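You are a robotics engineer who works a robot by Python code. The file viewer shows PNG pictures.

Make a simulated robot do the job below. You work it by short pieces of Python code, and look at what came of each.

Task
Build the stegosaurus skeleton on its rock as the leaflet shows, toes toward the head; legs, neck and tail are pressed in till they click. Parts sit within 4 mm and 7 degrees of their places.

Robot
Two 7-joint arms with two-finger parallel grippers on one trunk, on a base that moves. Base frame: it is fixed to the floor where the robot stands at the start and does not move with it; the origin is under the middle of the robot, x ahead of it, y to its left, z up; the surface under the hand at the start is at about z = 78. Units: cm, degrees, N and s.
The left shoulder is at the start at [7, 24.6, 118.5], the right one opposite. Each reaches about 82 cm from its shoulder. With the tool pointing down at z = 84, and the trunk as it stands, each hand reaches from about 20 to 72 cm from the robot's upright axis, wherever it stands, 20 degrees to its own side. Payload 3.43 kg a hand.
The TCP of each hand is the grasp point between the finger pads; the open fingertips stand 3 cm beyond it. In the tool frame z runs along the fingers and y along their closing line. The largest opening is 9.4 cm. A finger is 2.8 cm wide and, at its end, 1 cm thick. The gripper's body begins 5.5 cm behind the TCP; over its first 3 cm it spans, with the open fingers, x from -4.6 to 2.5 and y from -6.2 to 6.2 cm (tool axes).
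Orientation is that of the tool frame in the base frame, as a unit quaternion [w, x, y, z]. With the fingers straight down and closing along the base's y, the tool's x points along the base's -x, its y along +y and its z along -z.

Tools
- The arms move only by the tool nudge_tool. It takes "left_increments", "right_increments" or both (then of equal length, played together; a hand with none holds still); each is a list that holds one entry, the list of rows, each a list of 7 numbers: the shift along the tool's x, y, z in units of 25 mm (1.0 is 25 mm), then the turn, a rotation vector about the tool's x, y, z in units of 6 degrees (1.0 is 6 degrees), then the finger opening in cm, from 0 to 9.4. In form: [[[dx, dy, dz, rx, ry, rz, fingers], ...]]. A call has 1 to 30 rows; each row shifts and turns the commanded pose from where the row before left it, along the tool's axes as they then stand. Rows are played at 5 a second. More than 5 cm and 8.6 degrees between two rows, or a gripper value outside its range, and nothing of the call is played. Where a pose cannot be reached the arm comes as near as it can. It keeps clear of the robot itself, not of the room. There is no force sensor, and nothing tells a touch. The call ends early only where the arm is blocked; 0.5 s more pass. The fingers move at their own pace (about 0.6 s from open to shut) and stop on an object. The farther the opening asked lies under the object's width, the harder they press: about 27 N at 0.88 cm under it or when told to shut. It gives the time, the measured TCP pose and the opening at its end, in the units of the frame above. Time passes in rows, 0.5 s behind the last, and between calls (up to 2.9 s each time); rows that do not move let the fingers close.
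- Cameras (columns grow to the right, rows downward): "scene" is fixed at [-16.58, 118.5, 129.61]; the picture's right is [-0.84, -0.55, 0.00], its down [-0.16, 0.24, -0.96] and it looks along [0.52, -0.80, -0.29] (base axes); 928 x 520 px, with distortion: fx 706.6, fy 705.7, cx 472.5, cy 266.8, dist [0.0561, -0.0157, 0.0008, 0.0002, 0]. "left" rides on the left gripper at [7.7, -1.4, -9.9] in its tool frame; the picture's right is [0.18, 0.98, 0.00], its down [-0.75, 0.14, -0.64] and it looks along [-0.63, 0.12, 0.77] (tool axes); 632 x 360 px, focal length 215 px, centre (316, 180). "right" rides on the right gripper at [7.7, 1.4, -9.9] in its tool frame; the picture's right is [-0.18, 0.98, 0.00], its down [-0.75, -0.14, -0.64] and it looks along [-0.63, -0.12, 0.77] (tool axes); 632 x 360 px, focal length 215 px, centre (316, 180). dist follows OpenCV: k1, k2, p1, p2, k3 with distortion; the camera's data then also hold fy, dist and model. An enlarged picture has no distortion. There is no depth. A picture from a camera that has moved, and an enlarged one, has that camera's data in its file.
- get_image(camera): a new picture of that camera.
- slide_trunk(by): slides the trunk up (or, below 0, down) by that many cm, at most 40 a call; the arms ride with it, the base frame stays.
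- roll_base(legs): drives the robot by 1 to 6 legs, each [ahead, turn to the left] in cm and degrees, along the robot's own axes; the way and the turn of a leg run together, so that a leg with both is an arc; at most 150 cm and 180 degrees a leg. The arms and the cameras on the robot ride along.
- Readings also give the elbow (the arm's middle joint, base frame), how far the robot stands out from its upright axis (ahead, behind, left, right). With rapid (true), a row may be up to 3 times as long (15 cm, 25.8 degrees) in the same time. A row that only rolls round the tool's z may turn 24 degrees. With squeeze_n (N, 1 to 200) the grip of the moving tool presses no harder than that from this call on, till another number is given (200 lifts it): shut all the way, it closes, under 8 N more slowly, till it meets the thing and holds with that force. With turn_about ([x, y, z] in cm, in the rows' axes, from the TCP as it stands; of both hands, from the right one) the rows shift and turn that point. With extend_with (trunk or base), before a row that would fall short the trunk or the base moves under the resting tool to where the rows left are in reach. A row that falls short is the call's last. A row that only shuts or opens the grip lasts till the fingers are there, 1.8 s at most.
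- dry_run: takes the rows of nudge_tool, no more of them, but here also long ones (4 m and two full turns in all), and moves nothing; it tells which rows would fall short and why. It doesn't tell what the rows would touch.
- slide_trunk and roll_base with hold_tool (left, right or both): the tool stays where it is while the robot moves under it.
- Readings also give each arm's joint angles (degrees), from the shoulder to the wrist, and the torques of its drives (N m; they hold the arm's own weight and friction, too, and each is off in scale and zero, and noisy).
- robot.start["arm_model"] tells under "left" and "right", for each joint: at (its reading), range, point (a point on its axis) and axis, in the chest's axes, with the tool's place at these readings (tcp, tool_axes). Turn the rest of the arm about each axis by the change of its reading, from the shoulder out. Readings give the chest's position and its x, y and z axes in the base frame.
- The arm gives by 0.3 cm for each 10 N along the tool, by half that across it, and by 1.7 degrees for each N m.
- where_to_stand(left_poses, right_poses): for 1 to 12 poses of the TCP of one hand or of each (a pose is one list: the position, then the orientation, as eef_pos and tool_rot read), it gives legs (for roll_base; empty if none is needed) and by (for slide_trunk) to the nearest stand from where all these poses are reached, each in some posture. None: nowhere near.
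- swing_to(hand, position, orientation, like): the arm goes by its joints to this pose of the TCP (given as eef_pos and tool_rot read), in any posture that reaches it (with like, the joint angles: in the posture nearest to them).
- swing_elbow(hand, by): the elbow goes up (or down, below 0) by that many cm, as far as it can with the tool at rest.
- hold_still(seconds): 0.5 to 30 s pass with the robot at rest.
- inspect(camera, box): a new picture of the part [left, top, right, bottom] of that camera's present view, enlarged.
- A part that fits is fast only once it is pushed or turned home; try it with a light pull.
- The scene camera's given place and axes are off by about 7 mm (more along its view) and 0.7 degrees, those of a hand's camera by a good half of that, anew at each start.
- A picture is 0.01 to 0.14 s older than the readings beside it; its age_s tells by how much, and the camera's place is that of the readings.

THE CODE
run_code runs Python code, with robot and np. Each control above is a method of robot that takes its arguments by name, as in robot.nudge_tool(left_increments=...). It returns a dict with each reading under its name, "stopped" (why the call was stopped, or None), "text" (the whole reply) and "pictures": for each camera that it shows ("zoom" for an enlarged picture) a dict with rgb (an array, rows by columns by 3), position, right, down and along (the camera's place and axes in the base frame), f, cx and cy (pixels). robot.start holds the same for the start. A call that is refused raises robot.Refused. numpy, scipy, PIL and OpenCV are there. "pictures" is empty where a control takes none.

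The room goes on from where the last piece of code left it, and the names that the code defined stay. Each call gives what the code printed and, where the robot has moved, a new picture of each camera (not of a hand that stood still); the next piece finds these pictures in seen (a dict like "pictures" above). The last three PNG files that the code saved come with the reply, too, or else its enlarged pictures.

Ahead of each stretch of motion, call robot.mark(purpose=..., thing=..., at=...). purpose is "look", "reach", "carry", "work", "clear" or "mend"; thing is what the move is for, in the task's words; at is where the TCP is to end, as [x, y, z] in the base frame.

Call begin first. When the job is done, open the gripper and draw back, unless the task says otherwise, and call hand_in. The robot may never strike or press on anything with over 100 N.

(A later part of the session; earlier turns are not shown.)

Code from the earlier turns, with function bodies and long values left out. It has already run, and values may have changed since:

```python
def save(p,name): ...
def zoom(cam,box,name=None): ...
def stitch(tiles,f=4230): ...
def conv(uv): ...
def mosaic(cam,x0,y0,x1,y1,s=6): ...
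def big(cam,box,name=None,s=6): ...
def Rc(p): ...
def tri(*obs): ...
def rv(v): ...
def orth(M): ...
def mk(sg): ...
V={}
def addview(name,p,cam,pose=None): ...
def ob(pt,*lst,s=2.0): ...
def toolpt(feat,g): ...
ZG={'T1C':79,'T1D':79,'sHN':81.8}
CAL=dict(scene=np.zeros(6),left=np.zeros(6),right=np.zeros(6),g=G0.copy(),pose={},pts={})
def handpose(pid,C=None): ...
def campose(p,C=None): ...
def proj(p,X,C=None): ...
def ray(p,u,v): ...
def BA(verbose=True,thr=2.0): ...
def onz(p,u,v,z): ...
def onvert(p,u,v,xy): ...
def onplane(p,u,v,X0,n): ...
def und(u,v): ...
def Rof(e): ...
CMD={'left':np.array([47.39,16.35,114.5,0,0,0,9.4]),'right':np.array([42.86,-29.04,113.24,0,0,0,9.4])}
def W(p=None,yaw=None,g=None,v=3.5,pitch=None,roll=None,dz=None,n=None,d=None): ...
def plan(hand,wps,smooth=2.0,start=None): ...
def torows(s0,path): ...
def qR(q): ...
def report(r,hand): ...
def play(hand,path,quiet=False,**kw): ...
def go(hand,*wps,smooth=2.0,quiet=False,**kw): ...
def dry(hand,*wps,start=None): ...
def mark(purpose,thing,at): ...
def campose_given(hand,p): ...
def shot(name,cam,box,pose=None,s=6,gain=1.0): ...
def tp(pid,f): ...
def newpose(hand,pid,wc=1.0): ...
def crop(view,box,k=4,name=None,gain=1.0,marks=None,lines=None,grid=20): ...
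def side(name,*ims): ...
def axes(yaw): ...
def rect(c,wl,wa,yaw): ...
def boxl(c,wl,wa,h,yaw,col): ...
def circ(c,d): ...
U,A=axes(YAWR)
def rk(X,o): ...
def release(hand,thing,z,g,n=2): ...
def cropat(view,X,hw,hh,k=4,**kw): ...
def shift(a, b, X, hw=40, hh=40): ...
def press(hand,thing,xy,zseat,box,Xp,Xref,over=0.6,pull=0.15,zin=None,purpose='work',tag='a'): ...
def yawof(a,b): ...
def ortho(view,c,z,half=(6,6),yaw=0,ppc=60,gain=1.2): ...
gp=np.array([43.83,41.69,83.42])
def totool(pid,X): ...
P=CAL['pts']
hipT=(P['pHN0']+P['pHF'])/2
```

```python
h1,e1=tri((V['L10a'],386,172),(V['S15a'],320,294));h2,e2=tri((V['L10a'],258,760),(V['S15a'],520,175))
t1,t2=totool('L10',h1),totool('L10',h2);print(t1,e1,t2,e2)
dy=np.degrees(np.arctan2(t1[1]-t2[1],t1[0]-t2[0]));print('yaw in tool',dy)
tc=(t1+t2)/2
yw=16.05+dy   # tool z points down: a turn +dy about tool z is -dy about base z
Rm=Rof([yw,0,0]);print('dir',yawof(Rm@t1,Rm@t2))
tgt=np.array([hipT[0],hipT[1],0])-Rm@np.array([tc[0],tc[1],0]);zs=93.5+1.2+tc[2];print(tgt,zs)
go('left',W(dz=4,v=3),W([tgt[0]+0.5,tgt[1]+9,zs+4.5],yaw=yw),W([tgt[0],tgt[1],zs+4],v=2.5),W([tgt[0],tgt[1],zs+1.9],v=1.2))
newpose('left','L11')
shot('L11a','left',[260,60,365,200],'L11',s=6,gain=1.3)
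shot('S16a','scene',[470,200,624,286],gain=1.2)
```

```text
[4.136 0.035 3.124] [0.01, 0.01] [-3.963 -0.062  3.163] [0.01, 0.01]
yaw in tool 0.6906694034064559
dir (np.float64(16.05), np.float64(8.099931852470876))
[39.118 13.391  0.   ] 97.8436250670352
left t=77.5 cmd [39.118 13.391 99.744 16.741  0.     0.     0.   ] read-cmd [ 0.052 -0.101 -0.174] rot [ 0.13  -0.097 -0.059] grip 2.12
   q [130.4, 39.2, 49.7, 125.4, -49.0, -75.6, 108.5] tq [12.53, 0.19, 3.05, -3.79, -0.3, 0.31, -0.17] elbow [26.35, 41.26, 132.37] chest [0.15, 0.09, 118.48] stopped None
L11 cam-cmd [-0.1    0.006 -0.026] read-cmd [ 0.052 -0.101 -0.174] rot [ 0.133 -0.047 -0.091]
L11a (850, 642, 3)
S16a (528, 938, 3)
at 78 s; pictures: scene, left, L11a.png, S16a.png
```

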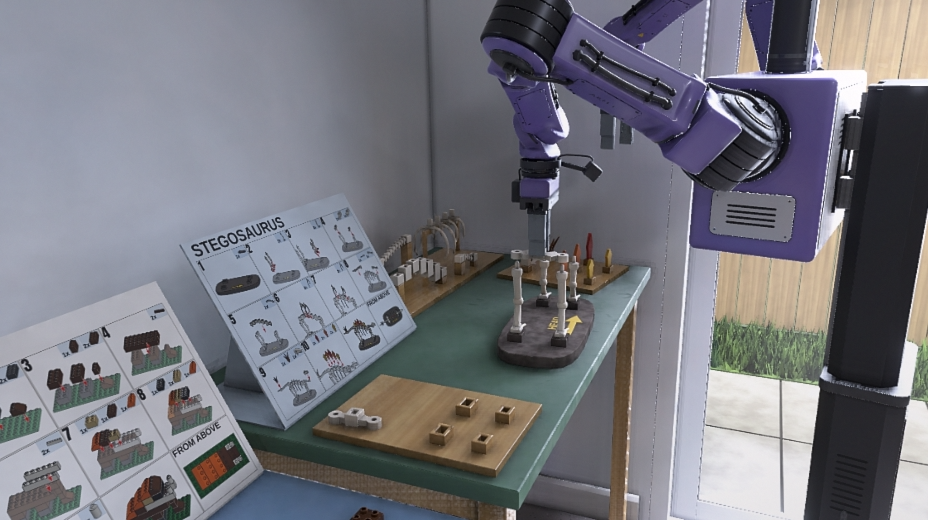

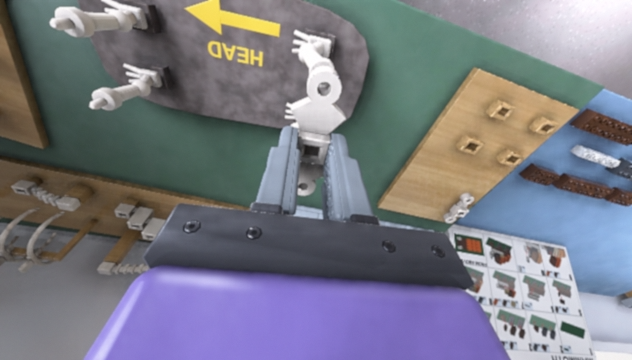

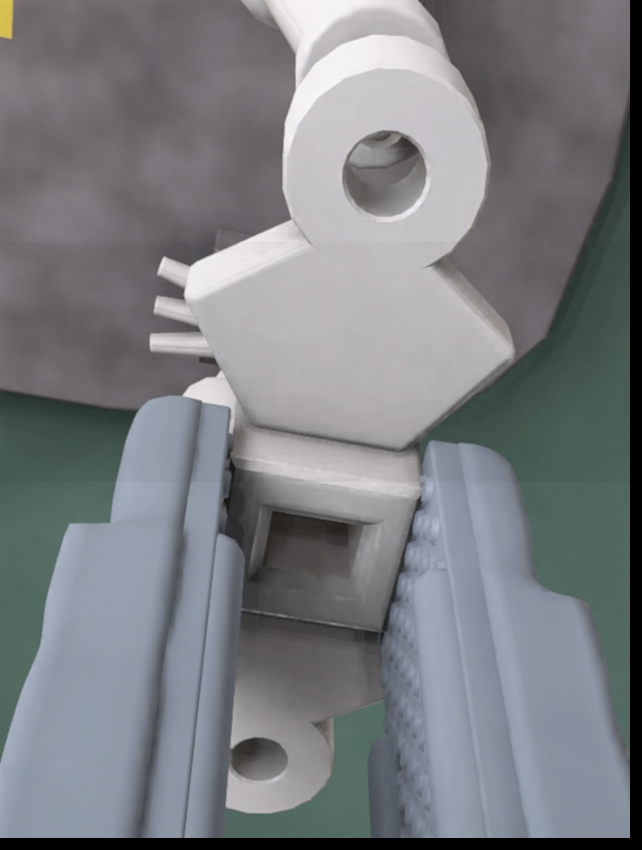

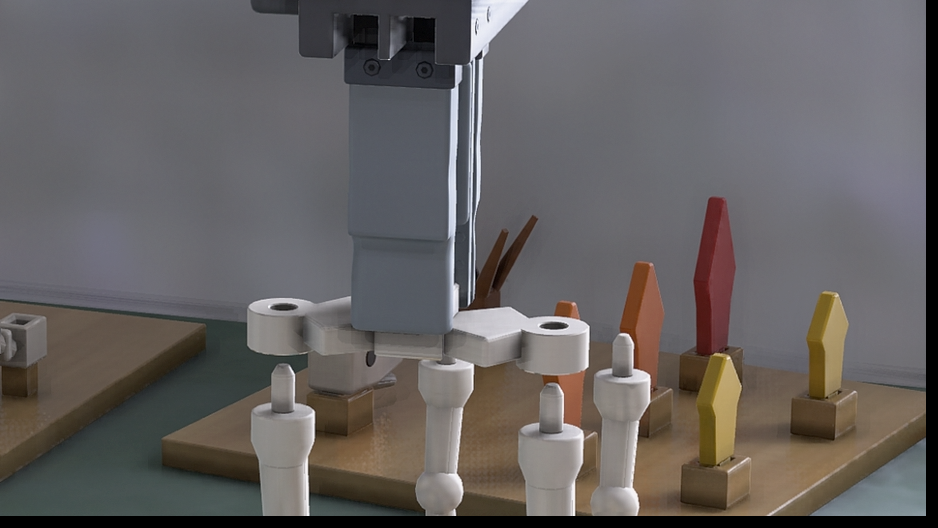

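```python
shot('L11b','left',[0,0,260,290],'L11',s=4,gain=1.2)
h1,e1=tri((V['L11a'],385,174),(V['S16a'],553,325));h2,e2=tri((V['L11a'],259,759),(V['S16a'],283,307))
print(rk(h1,P['pHN0']),e1,rk(h2,P['pHF']),e2)
pn,e=tri((V['L11a'],378,130),(V['S16a'],551,385));print(rk(pn,P['pHN0']),e,proj(V['L11a'],P['pHN']))
for n in ['pFN','pFF','neckS','T2a','T3a','spH']: print(n,proj(V['L11b'],P[n]))
```

```text
L11b (1170, 1050, 3)
[-0.073  0.011  1.686] [0.05, 0.05] [-0.011  0.025  1.765] [0.05, 0.05]
[-0.029 -0.002 -0.104] [0.01, 0.01] [376.103 131.368]
pFN [211.061 100.611]
pFF [367.665 430.097]
neckS [ 81.562 762.386]
T2a [177.244 594.964]
T3a [-272.832  583.017]
spH [ 891.558 1000.868]
at 78 s; pictures: L11b.png
```

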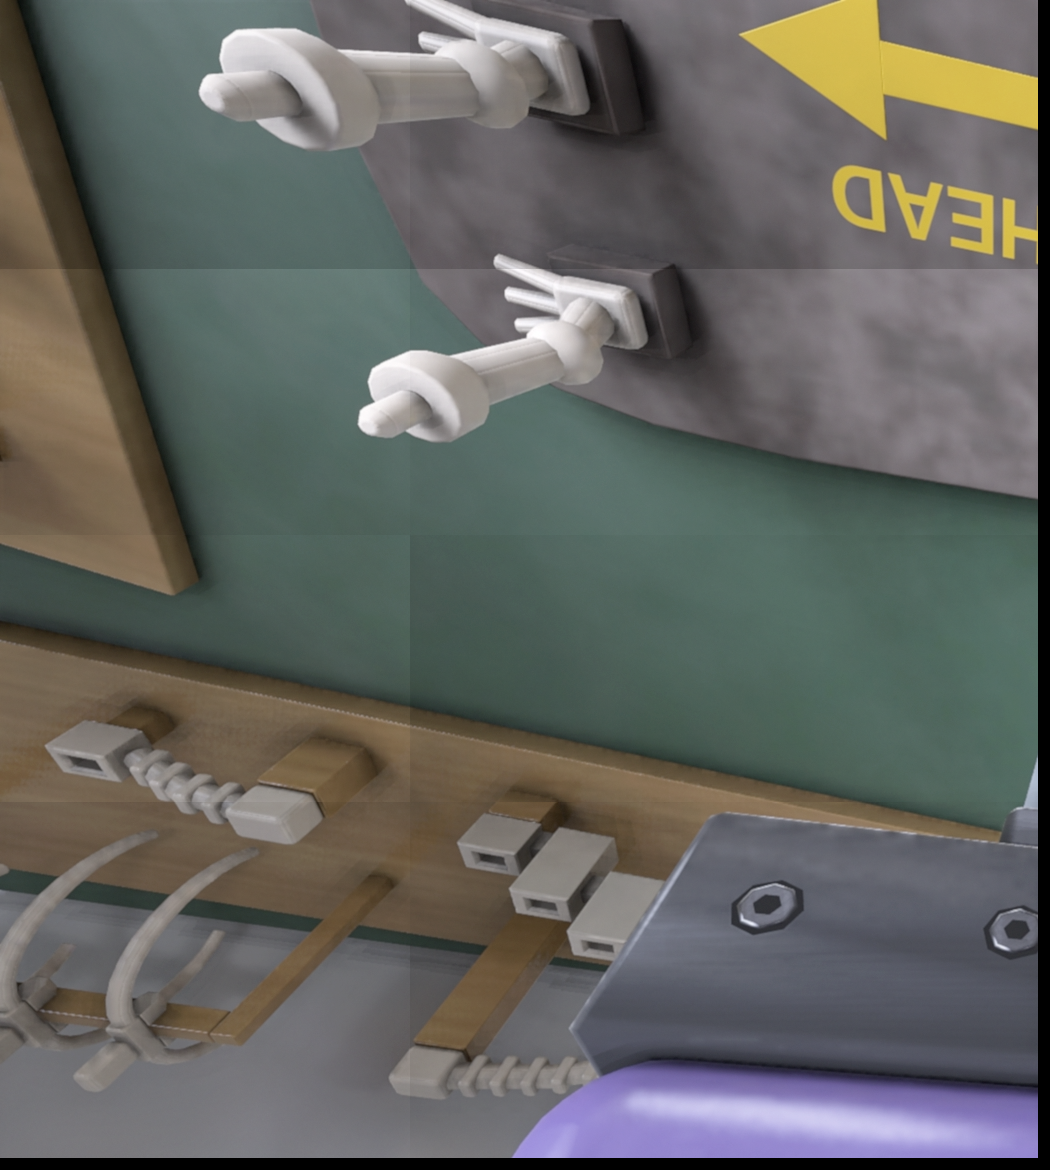

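```python
ob('pFN',('L11b',208,94));ob('pFF',('L11b',366,424));ob('neckS',('L11b',81,762));ob('T2a',('L11b',174,595));ob('pHN',('L11a',378,130))
c=CMD['left'][:3]+0.03*U
go('left',W([c[0],c[1],98.8],v=0.6),W([c[0],c[1],97.76],v=0.5),smooth=1)
shot('S17a','scene',[470,200,624,286],gain=1.2)
```

```text
left t=78.9 cmd [39.147 13.4   97.76  16.741  0.     0.     0.   ] read-cmd [ 0.163 -0.02  -0.04 ] rot [ 0.13  -0.097 -0.059] grip 2.12
   q [128.4, 38.3, 48.2, 125.4, -52.7, -72.7, 108.6] tq [12.53, 0.21, 3.12, -3.17, -0.29, 0.29, -0.17] elbow [27.1, 41.01, 131.84] chest [0.16, 0.09, 118.48] stopped None
S17a (528, 938, 3)
at 79 s; pictures: scene, left, S17a.png
```

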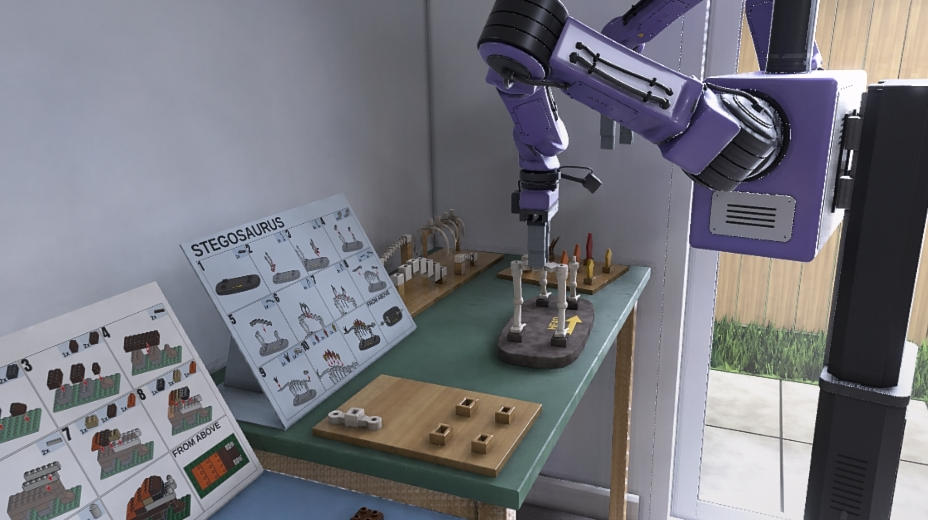

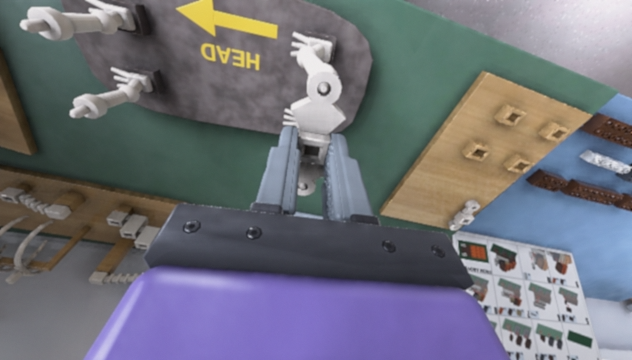

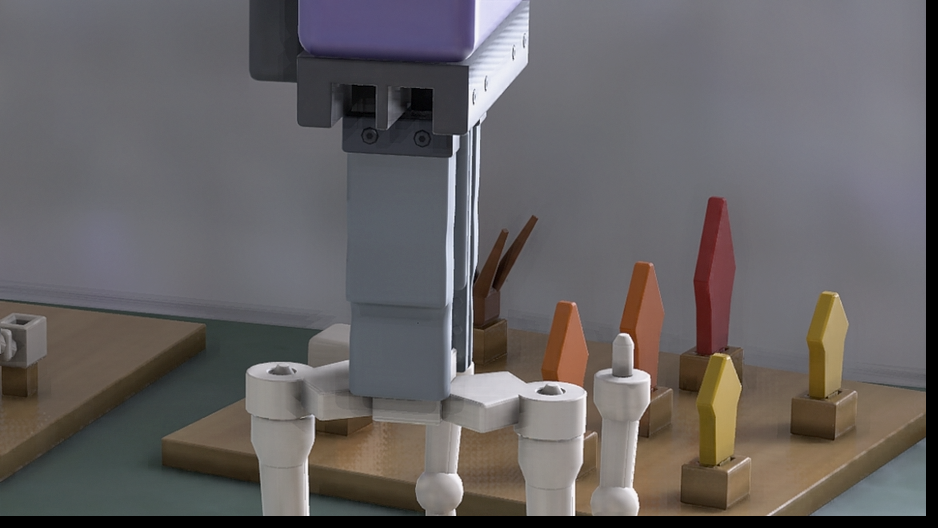

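```python
release('left','hip girdle',97.8,4.0)
newpose('left','L12');shot('L12a','left',[260,60,365,200],'L12',s=6,gain=1.3)
gp=np.array([47.93,52.0,82.8])
mark('reach','shoulder girdle',gp)
go('left',W(dz=3.5,v=2),W([41,22,100.5]),W([gp[0],gp[1],88],yaw=16.36),W([gp[0],gp[1],85],v=1.8),W(gp,v=1.0))
newpose('left','L13')
shot('L13a','left',[260,60,365,200],'L13',s=6,gain=1.3)
shot('S18a','scene',[300,320,454,445],gain=1.2)
```

```text
L12 cam-cmd [-0.219 -0.056  0.041] read-cmd [ 0.153 -0.01  -0.11 ] rot [ 0.146  0.01  -0.092]
L12a (850, 642, 3)
left t=84.1 cmd [47.93 52.   82.8  16.36  0.    0.    4.  ] read-cmd [-0.11  0.13  0.  ] rot [0.113 0.016 0.322] grip 4.04
   q [108.8, 67.4, 35.1, 79.3, -56.0, -64.8, 37.4] tq [12.5, -2.55, 3.11, -3.23, -0.31, 0.27, -0.19] elbow [20.01, 50.69, 120.18] chest [-0.02, -0.02, 118.35] stopped None
L13 cam-cmd [-0.189 -0.062  0.127] read-cmd [-0.11  0.13  0.  ] rot [0.084 0.035 0.269]
L13a (850, 642, 3)
S18a (756, 939, 3)
at 84 s; pictures: scene, left, L12a.png, L13a.png, S18a.png
```

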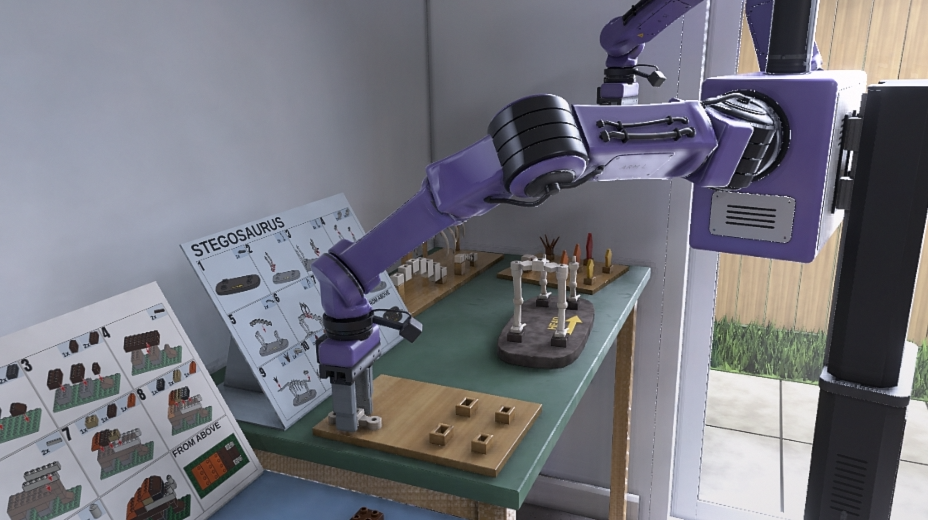

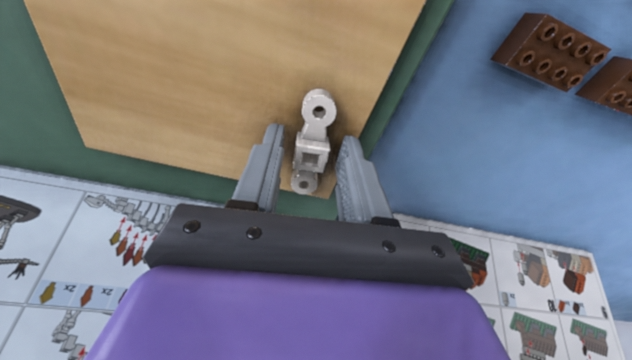

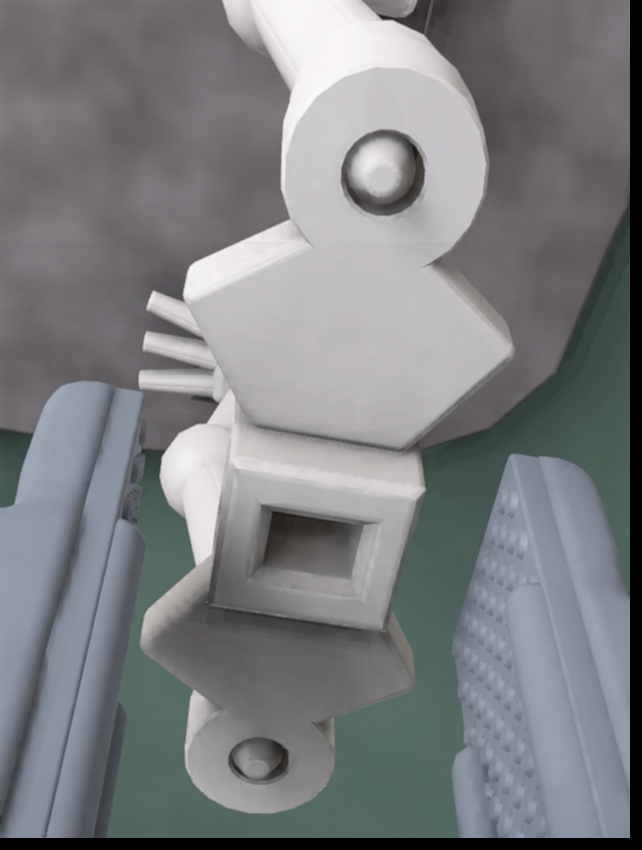

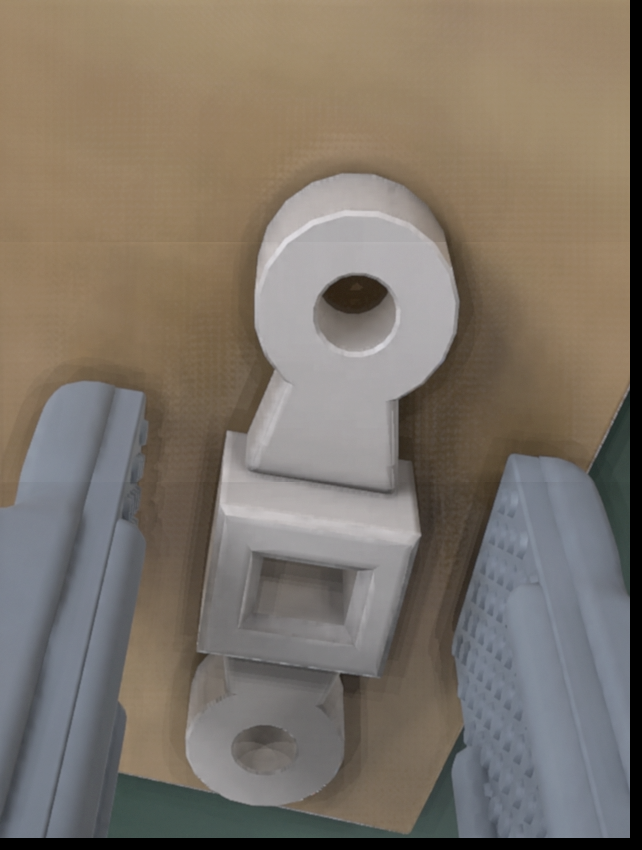

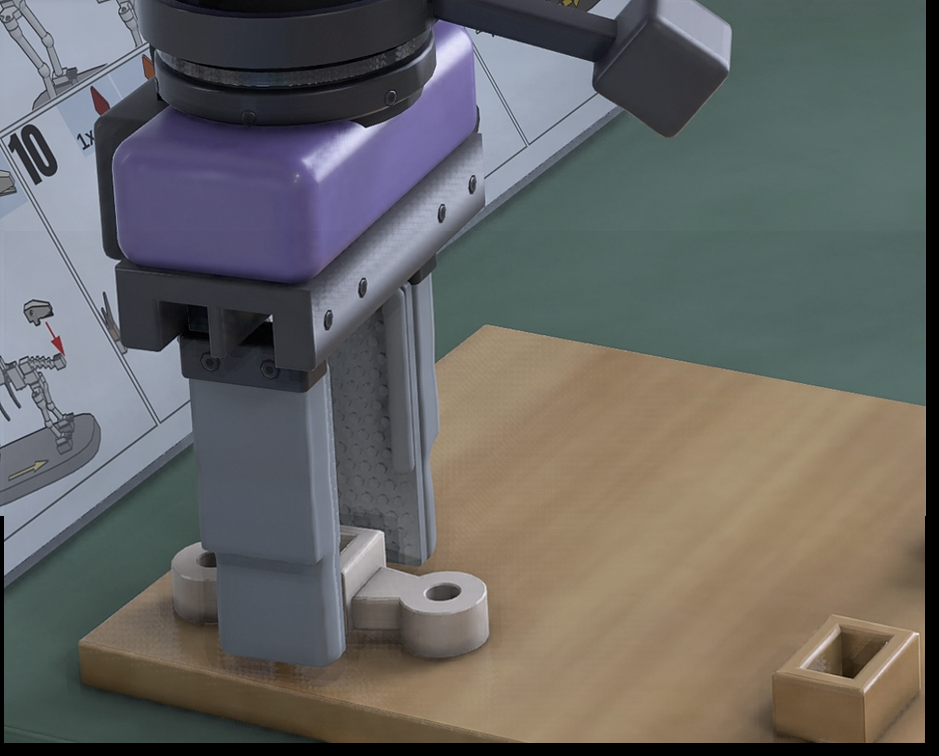

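```python
for f,uv in zip(['s4','s3','s2','s1'],[(328,320),(363,287),(442,213),(473,184)]): ob('T:L13:'+f,('S18a',*uv))
ob('sh2',('L13a',357,314));ob('sh1',('L13a',265,749));ob('T1B',('L13a',409,834))
ob('pHN',('L12a',381,178));ob('pHF',('L12a',257,767));ob('hipS',('L12a',315,552));ZG['hipS']=95.5
BA(verbose=False);P=CAL['pts']
print(handpose('L13')[0],totool('L13',P['sh2']),totool('L13',P['sh1']))
go('left',W(g=0,n=1),smooth=0)
shot('L13b','left',[260,60,365,200],'L13',s=6,gain=1.3)
```

```text
[47.808 52.026 82.776] [ 2.929 -0.034  2.407] [-3.074 -0.064  2.419]
left t=84.7 cmd [47.93 52.   82.8  16.36  0.    0.    0.  ] read-cmd [-0.1   0.09 -0.06] rot [0.113 0.016 0.322] grip 2.14
   q [108.7, 67.3, 35.1, 79.2, -56.0, -64.7, 37.5] tq [12.83, -2.68, 3.23, -3.5, -0.19, 0.18, -0.15] elbow [19.86, 50.67, 120.25] chest [-0.02, -0.02, 118.35] stopped None
L13b (850, 642, 3)
at 85 s; pictures: scene, left, L13b.png
```

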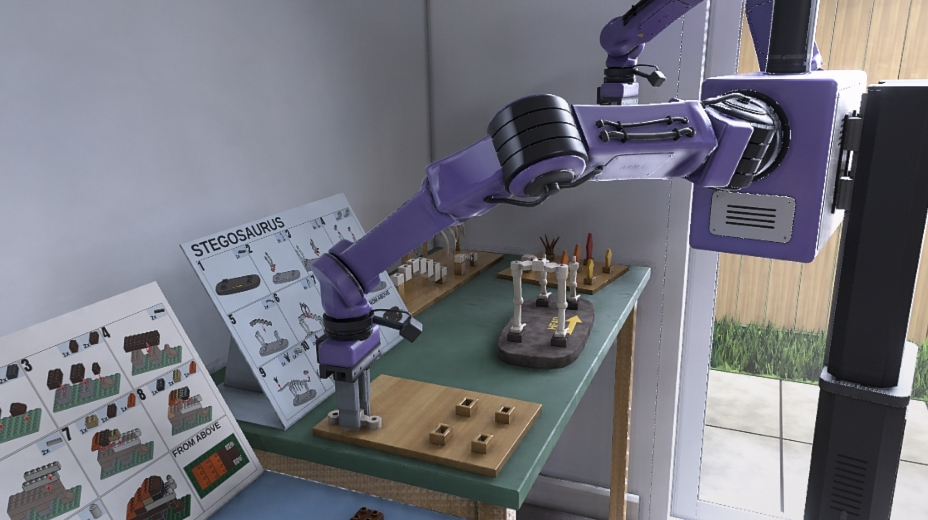

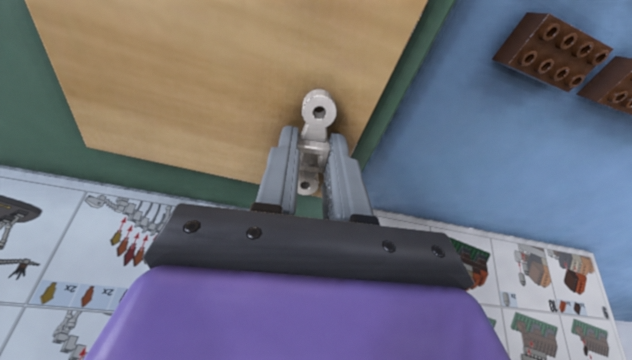

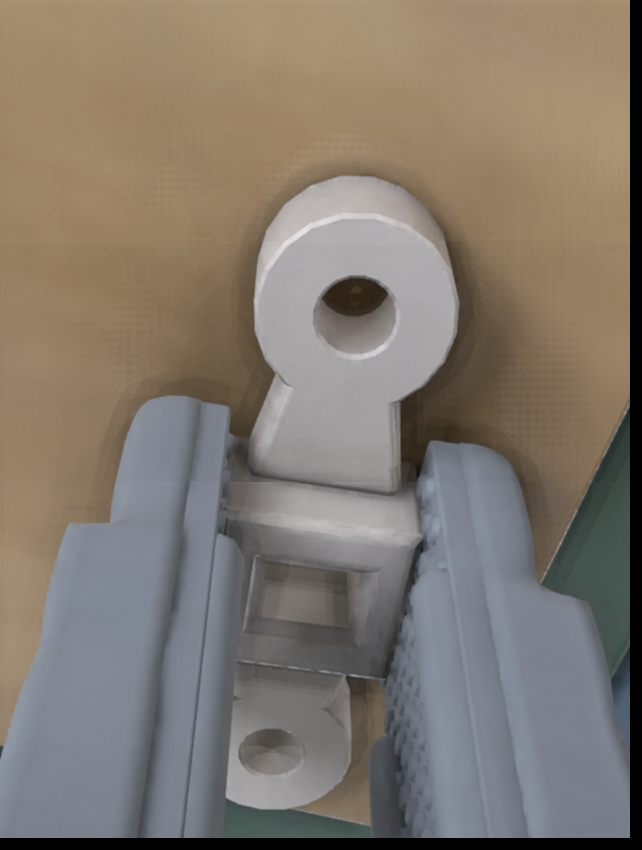

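```python
t1=totool('L13',onz(V['L13b'],357,317,80.36));t2=totool('L13',onz(V['L13b'],272,752,80.36));print(t1,t2)
dy=np.degrees(np.arctan2(t1[1]-t2[1],t1[0]-t2[0]));tc=(t1+t2)/2
yF=yawof(P['pFN'],P['pFF'])[0];print(dy,yF)
yw=15.97+dy;Rm=Rof([yw,0,0]);shT=(P['pFN']+P['pFF'])/2
tgt=np.array([shT[0]+0.05,shT[1],0])-Rm@np.array([tc[0],tc[1],0]);zs=89.68+1.2+tc[2];print(tgt,zs)
mark('carry','shoulder girdle',[tgt[0],tgt[1],zs])
go('left',W(dz=3,v=1.8),W([45,21,102],yaw=yw),W([44.5,6,102]),W([tgt[0],tgt[1],zs+4.5],v=2.8),W([tgt[0],tgt[1],zs+1.9],v=1.2))
newpose('left','L14')
shot('L14a','left',[260,60,365,200],'L14',s=6,gain=1.3)
shot('S19a','scene',[470,200,624,306],gain=1.2)
```

```text
[ 2.894 -0.025  2.417] [-3.109  0.034  2.415]
-0.558550151638943 16.061058898078265
[44.261 -5.167  0.   ] 93.29635267066826
left t=90.1 cmd [44.261 -5.167 95.196 15.411  0.     0.     0.   ] read-cmd [ 0.099 -0.013 -0.166] rot [0.212 0.144 0.217] grip 2.14
   q [115.7, 1.0, 56.4, 91.1, -41.2, -70.6, 109.4] tq [15.42, 3.76, 3.01, -4.73, -0.27, 0.29, -0.2] elbow [33.48, 22.45, 129.63] chest [-0.05, 0.01, 118.66] stopped None
L14 cam-cmd [-0.073 -0.     0.112] read-cmd [ 0.099 -0.013 -0.166] rot [0.141 0.177 0.25 ]
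L14a (850, 642, 3)
S19a (643, 938, 3)
at 90 s; pictures: scene, left, L14a.png, S19a.png
```

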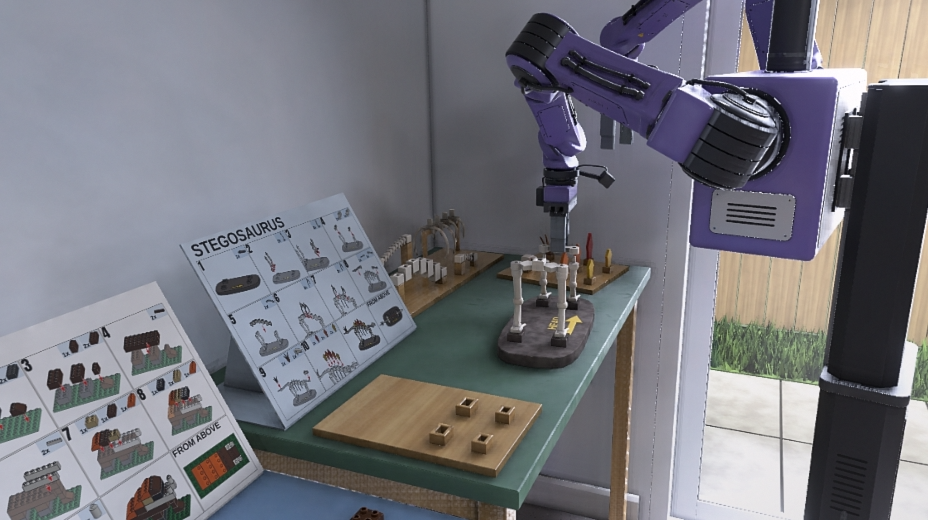

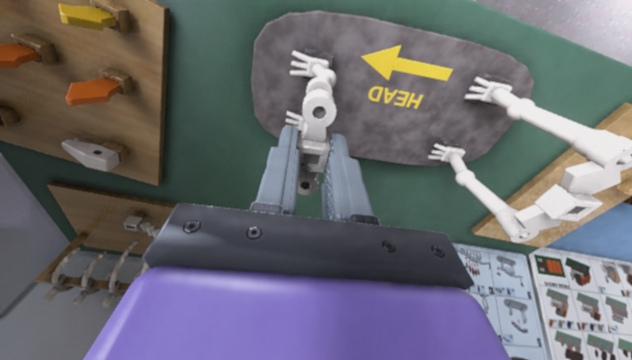

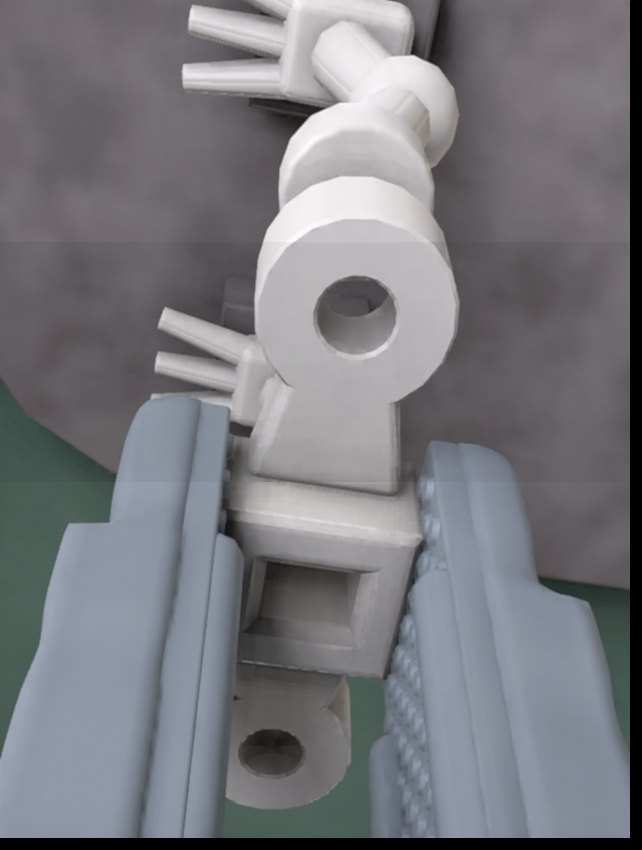

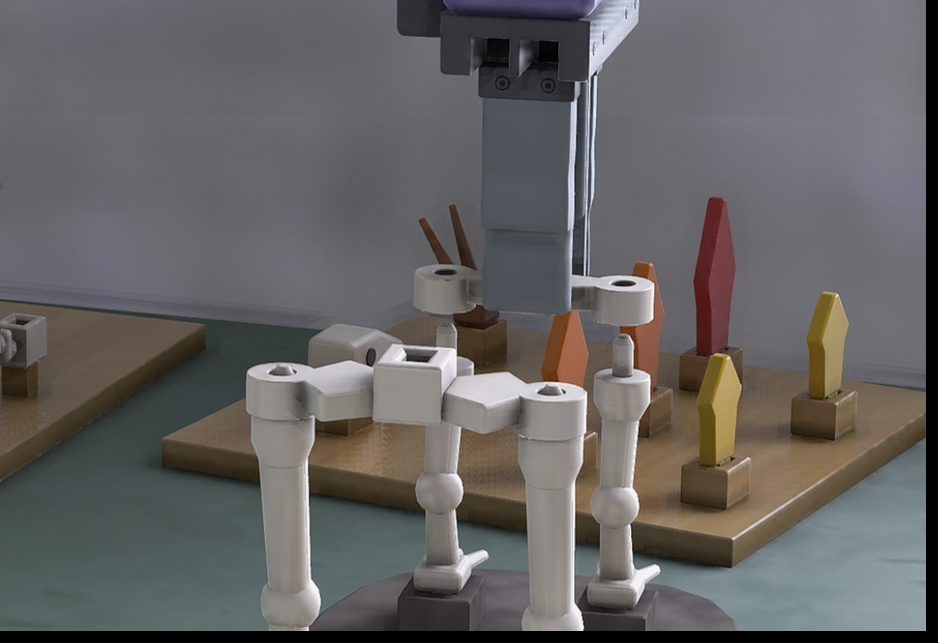

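```python
shot('L14b','left',[0,0,190,310],'L14',s=5,gain=1.2)
h1,e1=tri((V['L14a'],357,317),(V['S19a'],624,283));h2,e2=tri((V['L14a'],272,752),(V['S19a'],446,272))
d1,d2=rk(h1,P['pFN']),rk(h2,P['pFF']);print(d1,e1,d2,e2)
print('collar',proj(V['L14a'],P['pFN']-[0,0,1.38]))
d=(d1+d2)/2
if np.hypot(*d[:2])<0.25:
    c=CMD['left'][:3]-d[0]*U-d[1]*A;zs=CMD['left'][2]-(d[2]+0.17)-0.03;print(c,zs)
    go('left',W([c[0],c[1],zs+1.1],v=0.5),W([c[0],c[1],zs],v=0.5),smooth=1)
    shot('S20a','scene',[470,200,624,306],gain=1.2)
```

```text
L14b (1560, 960, 3)
[0.056 0.028 1.799] [0.02, 0.02] [0.037 0.008 1.756] [0.04, 0.04]
collar [352.421 209.041]
[44.211 -5.162 95.196] 93.2189368461227
left t=91.5 cmd [44.211 -5.162 93.219 15.411  0.     0.     0.   ] read-cmd [ 0.019 -0.058 -0.059] rot [0.227 0.031 0.217] grip 2.14
   q [114.1, 0.0, 54.7, 90.8, -43.0, -68.0, 109.1] tq [16.07, 3.63, 3.02, -4.01, -0.23, 0.34, -0.16] elbow [34.32, 22.37, 128.61] chest [-0.04, 0.02, 118.66] stopped None
S20a (643, 938, 3)
at 91 s; pictures: scene, left, L14b.png, S20a.png
```

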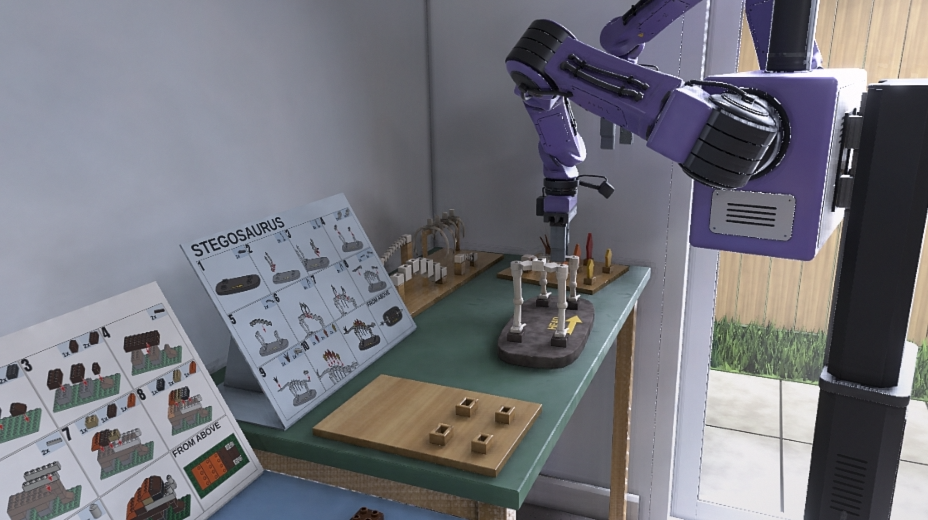

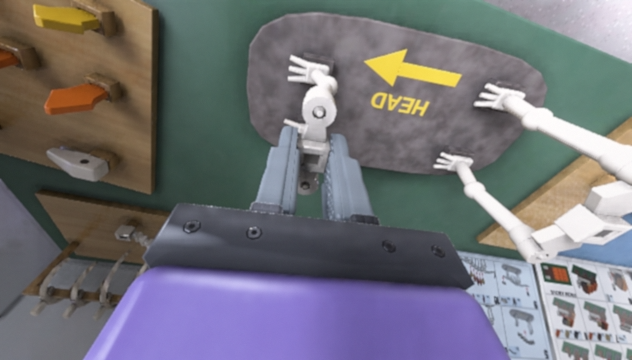

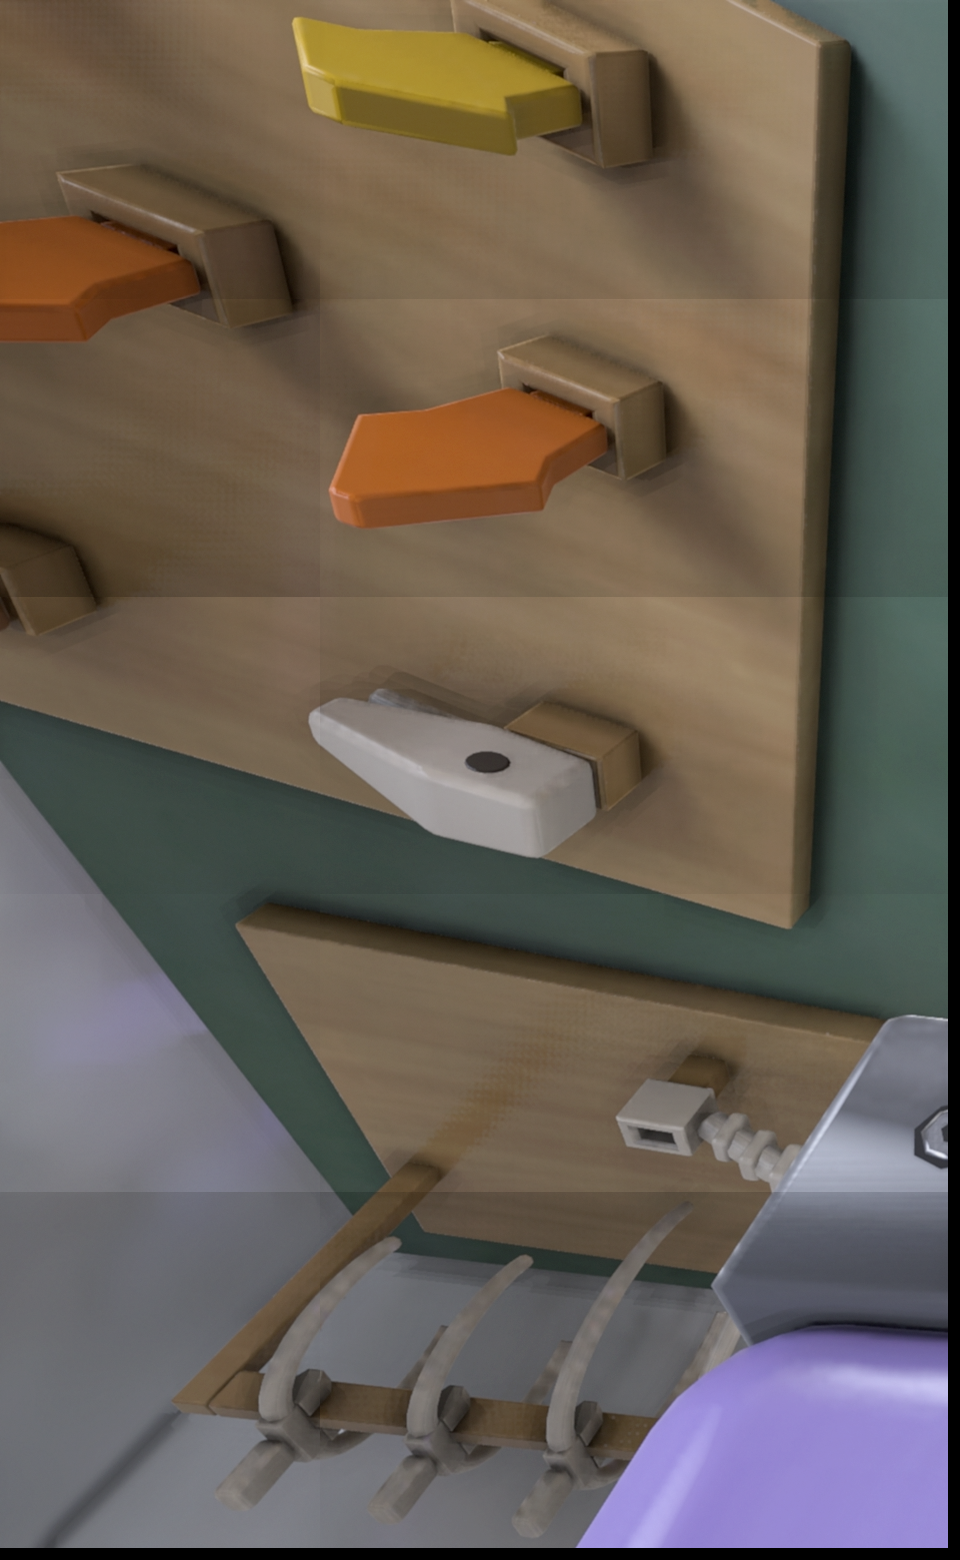

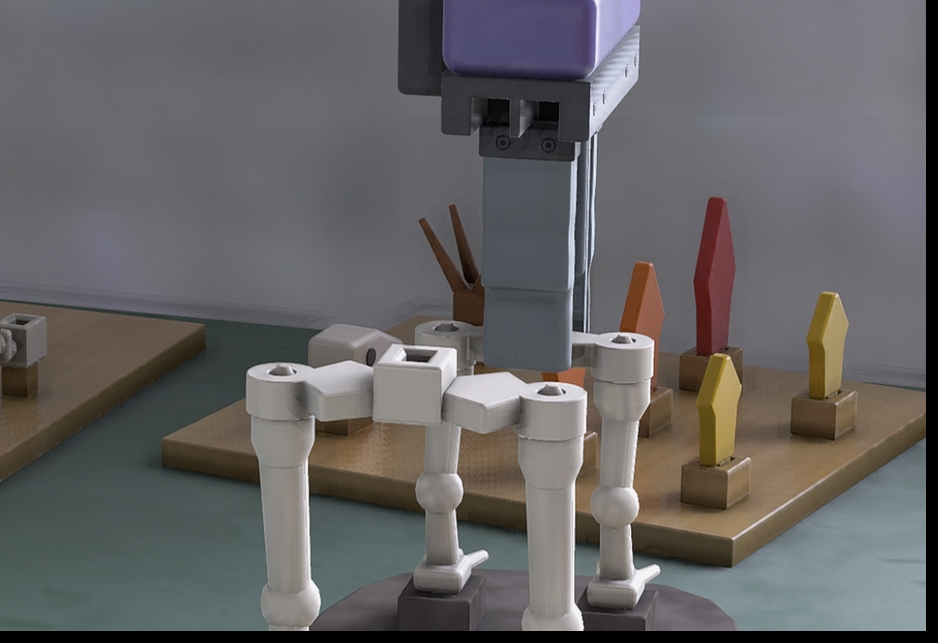

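```python
release('left','shoulder girdle',93.25,4.0)
newpose('left','L15');shot('L15a','left',[260,60,365,200],'L15',s=6,gain=1.3)
shot('S21a','scene',[470,200,624,306],gain=1.2)
ob('sp2',('L6b',900,427));ob('sp3',('S_far',357,349),('L6b',693,530));ob('sp4',('S_far',402,357),('L6b',497,587),('L11b',598,946));ob('sp5',('S_far',447,376),('L6b',330,622),('L11b',541,904));ob('spF',('S_far',492,403),('L6b',194,640),('L11b',490,858))
ob('r1',('S_far',420,113),('L11b',90,1082),('L6b',278,1130),s=3);ob('r2',('S_far',465,94),('L14b',528,1528),('L0b',491,877),s=3);ob('r3',('S_far',508,75),('L14b',384,1512),('L0b',421,875),s=3);ob('r4',('S_far',550,57),('L14b',233,1500),('L0b',352,872),s=3)
ob('tailR',('S_far',277,210),('L6b',585,925),('L11b',415,1087),s=4);ob('neckR',('S_far',596,326),('L0b',630,672),('R0',648,786),('L11b',268,828),s=4)
ob('eye',('L14b',487,762));ob('T2a',('L14b',790,928));ob('T2b',('L14b',820,44));ob('T3a',('L14b',236,925));ob('neckS',('L14b',655,1136))
ob('tailS',('L0f',452,430));ZG['tailS']=84
BA();P=CAL['pts']
for n in ['spH','sp1','sp2','sp3','sp4','sp5','spF','r1','r2','r3','r4','tailR','neckR','neckS','eye','T3a','T3b']: print(n,P[n],CAL['sd']['pts'][n])
print(yawof(P['spF'],P['spH']),yawof(P['r4'],P['r1']),yawof(P['neckS'],P['neckR']),yawof(P['T3a'],P['T3b']))
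```

```text
L15 cam-cmd [-0.039  0.015  0.139] read-cmd [ 0.009 -0.058 -0.12 ] rot [0.18  0.113 0.235]
L15a (850, 642, 3)
S21a (643, 938, 3)
Traceback (most recent call last):
  File "code44", line 10, in <module>
    BA();P=CAL['pts']
    ~~^^
  File "code9", line 98, in BA
    cov=np.linalg.inv(s.jac.T@s.jac); sd=un(np.sqrt(np.diag(cov))); CAL['sd']=sd
numpy.linalg.LinAlgError: Singular matrix
at 92 s; pictures: scene, left, L15a.png, S21a.png
```

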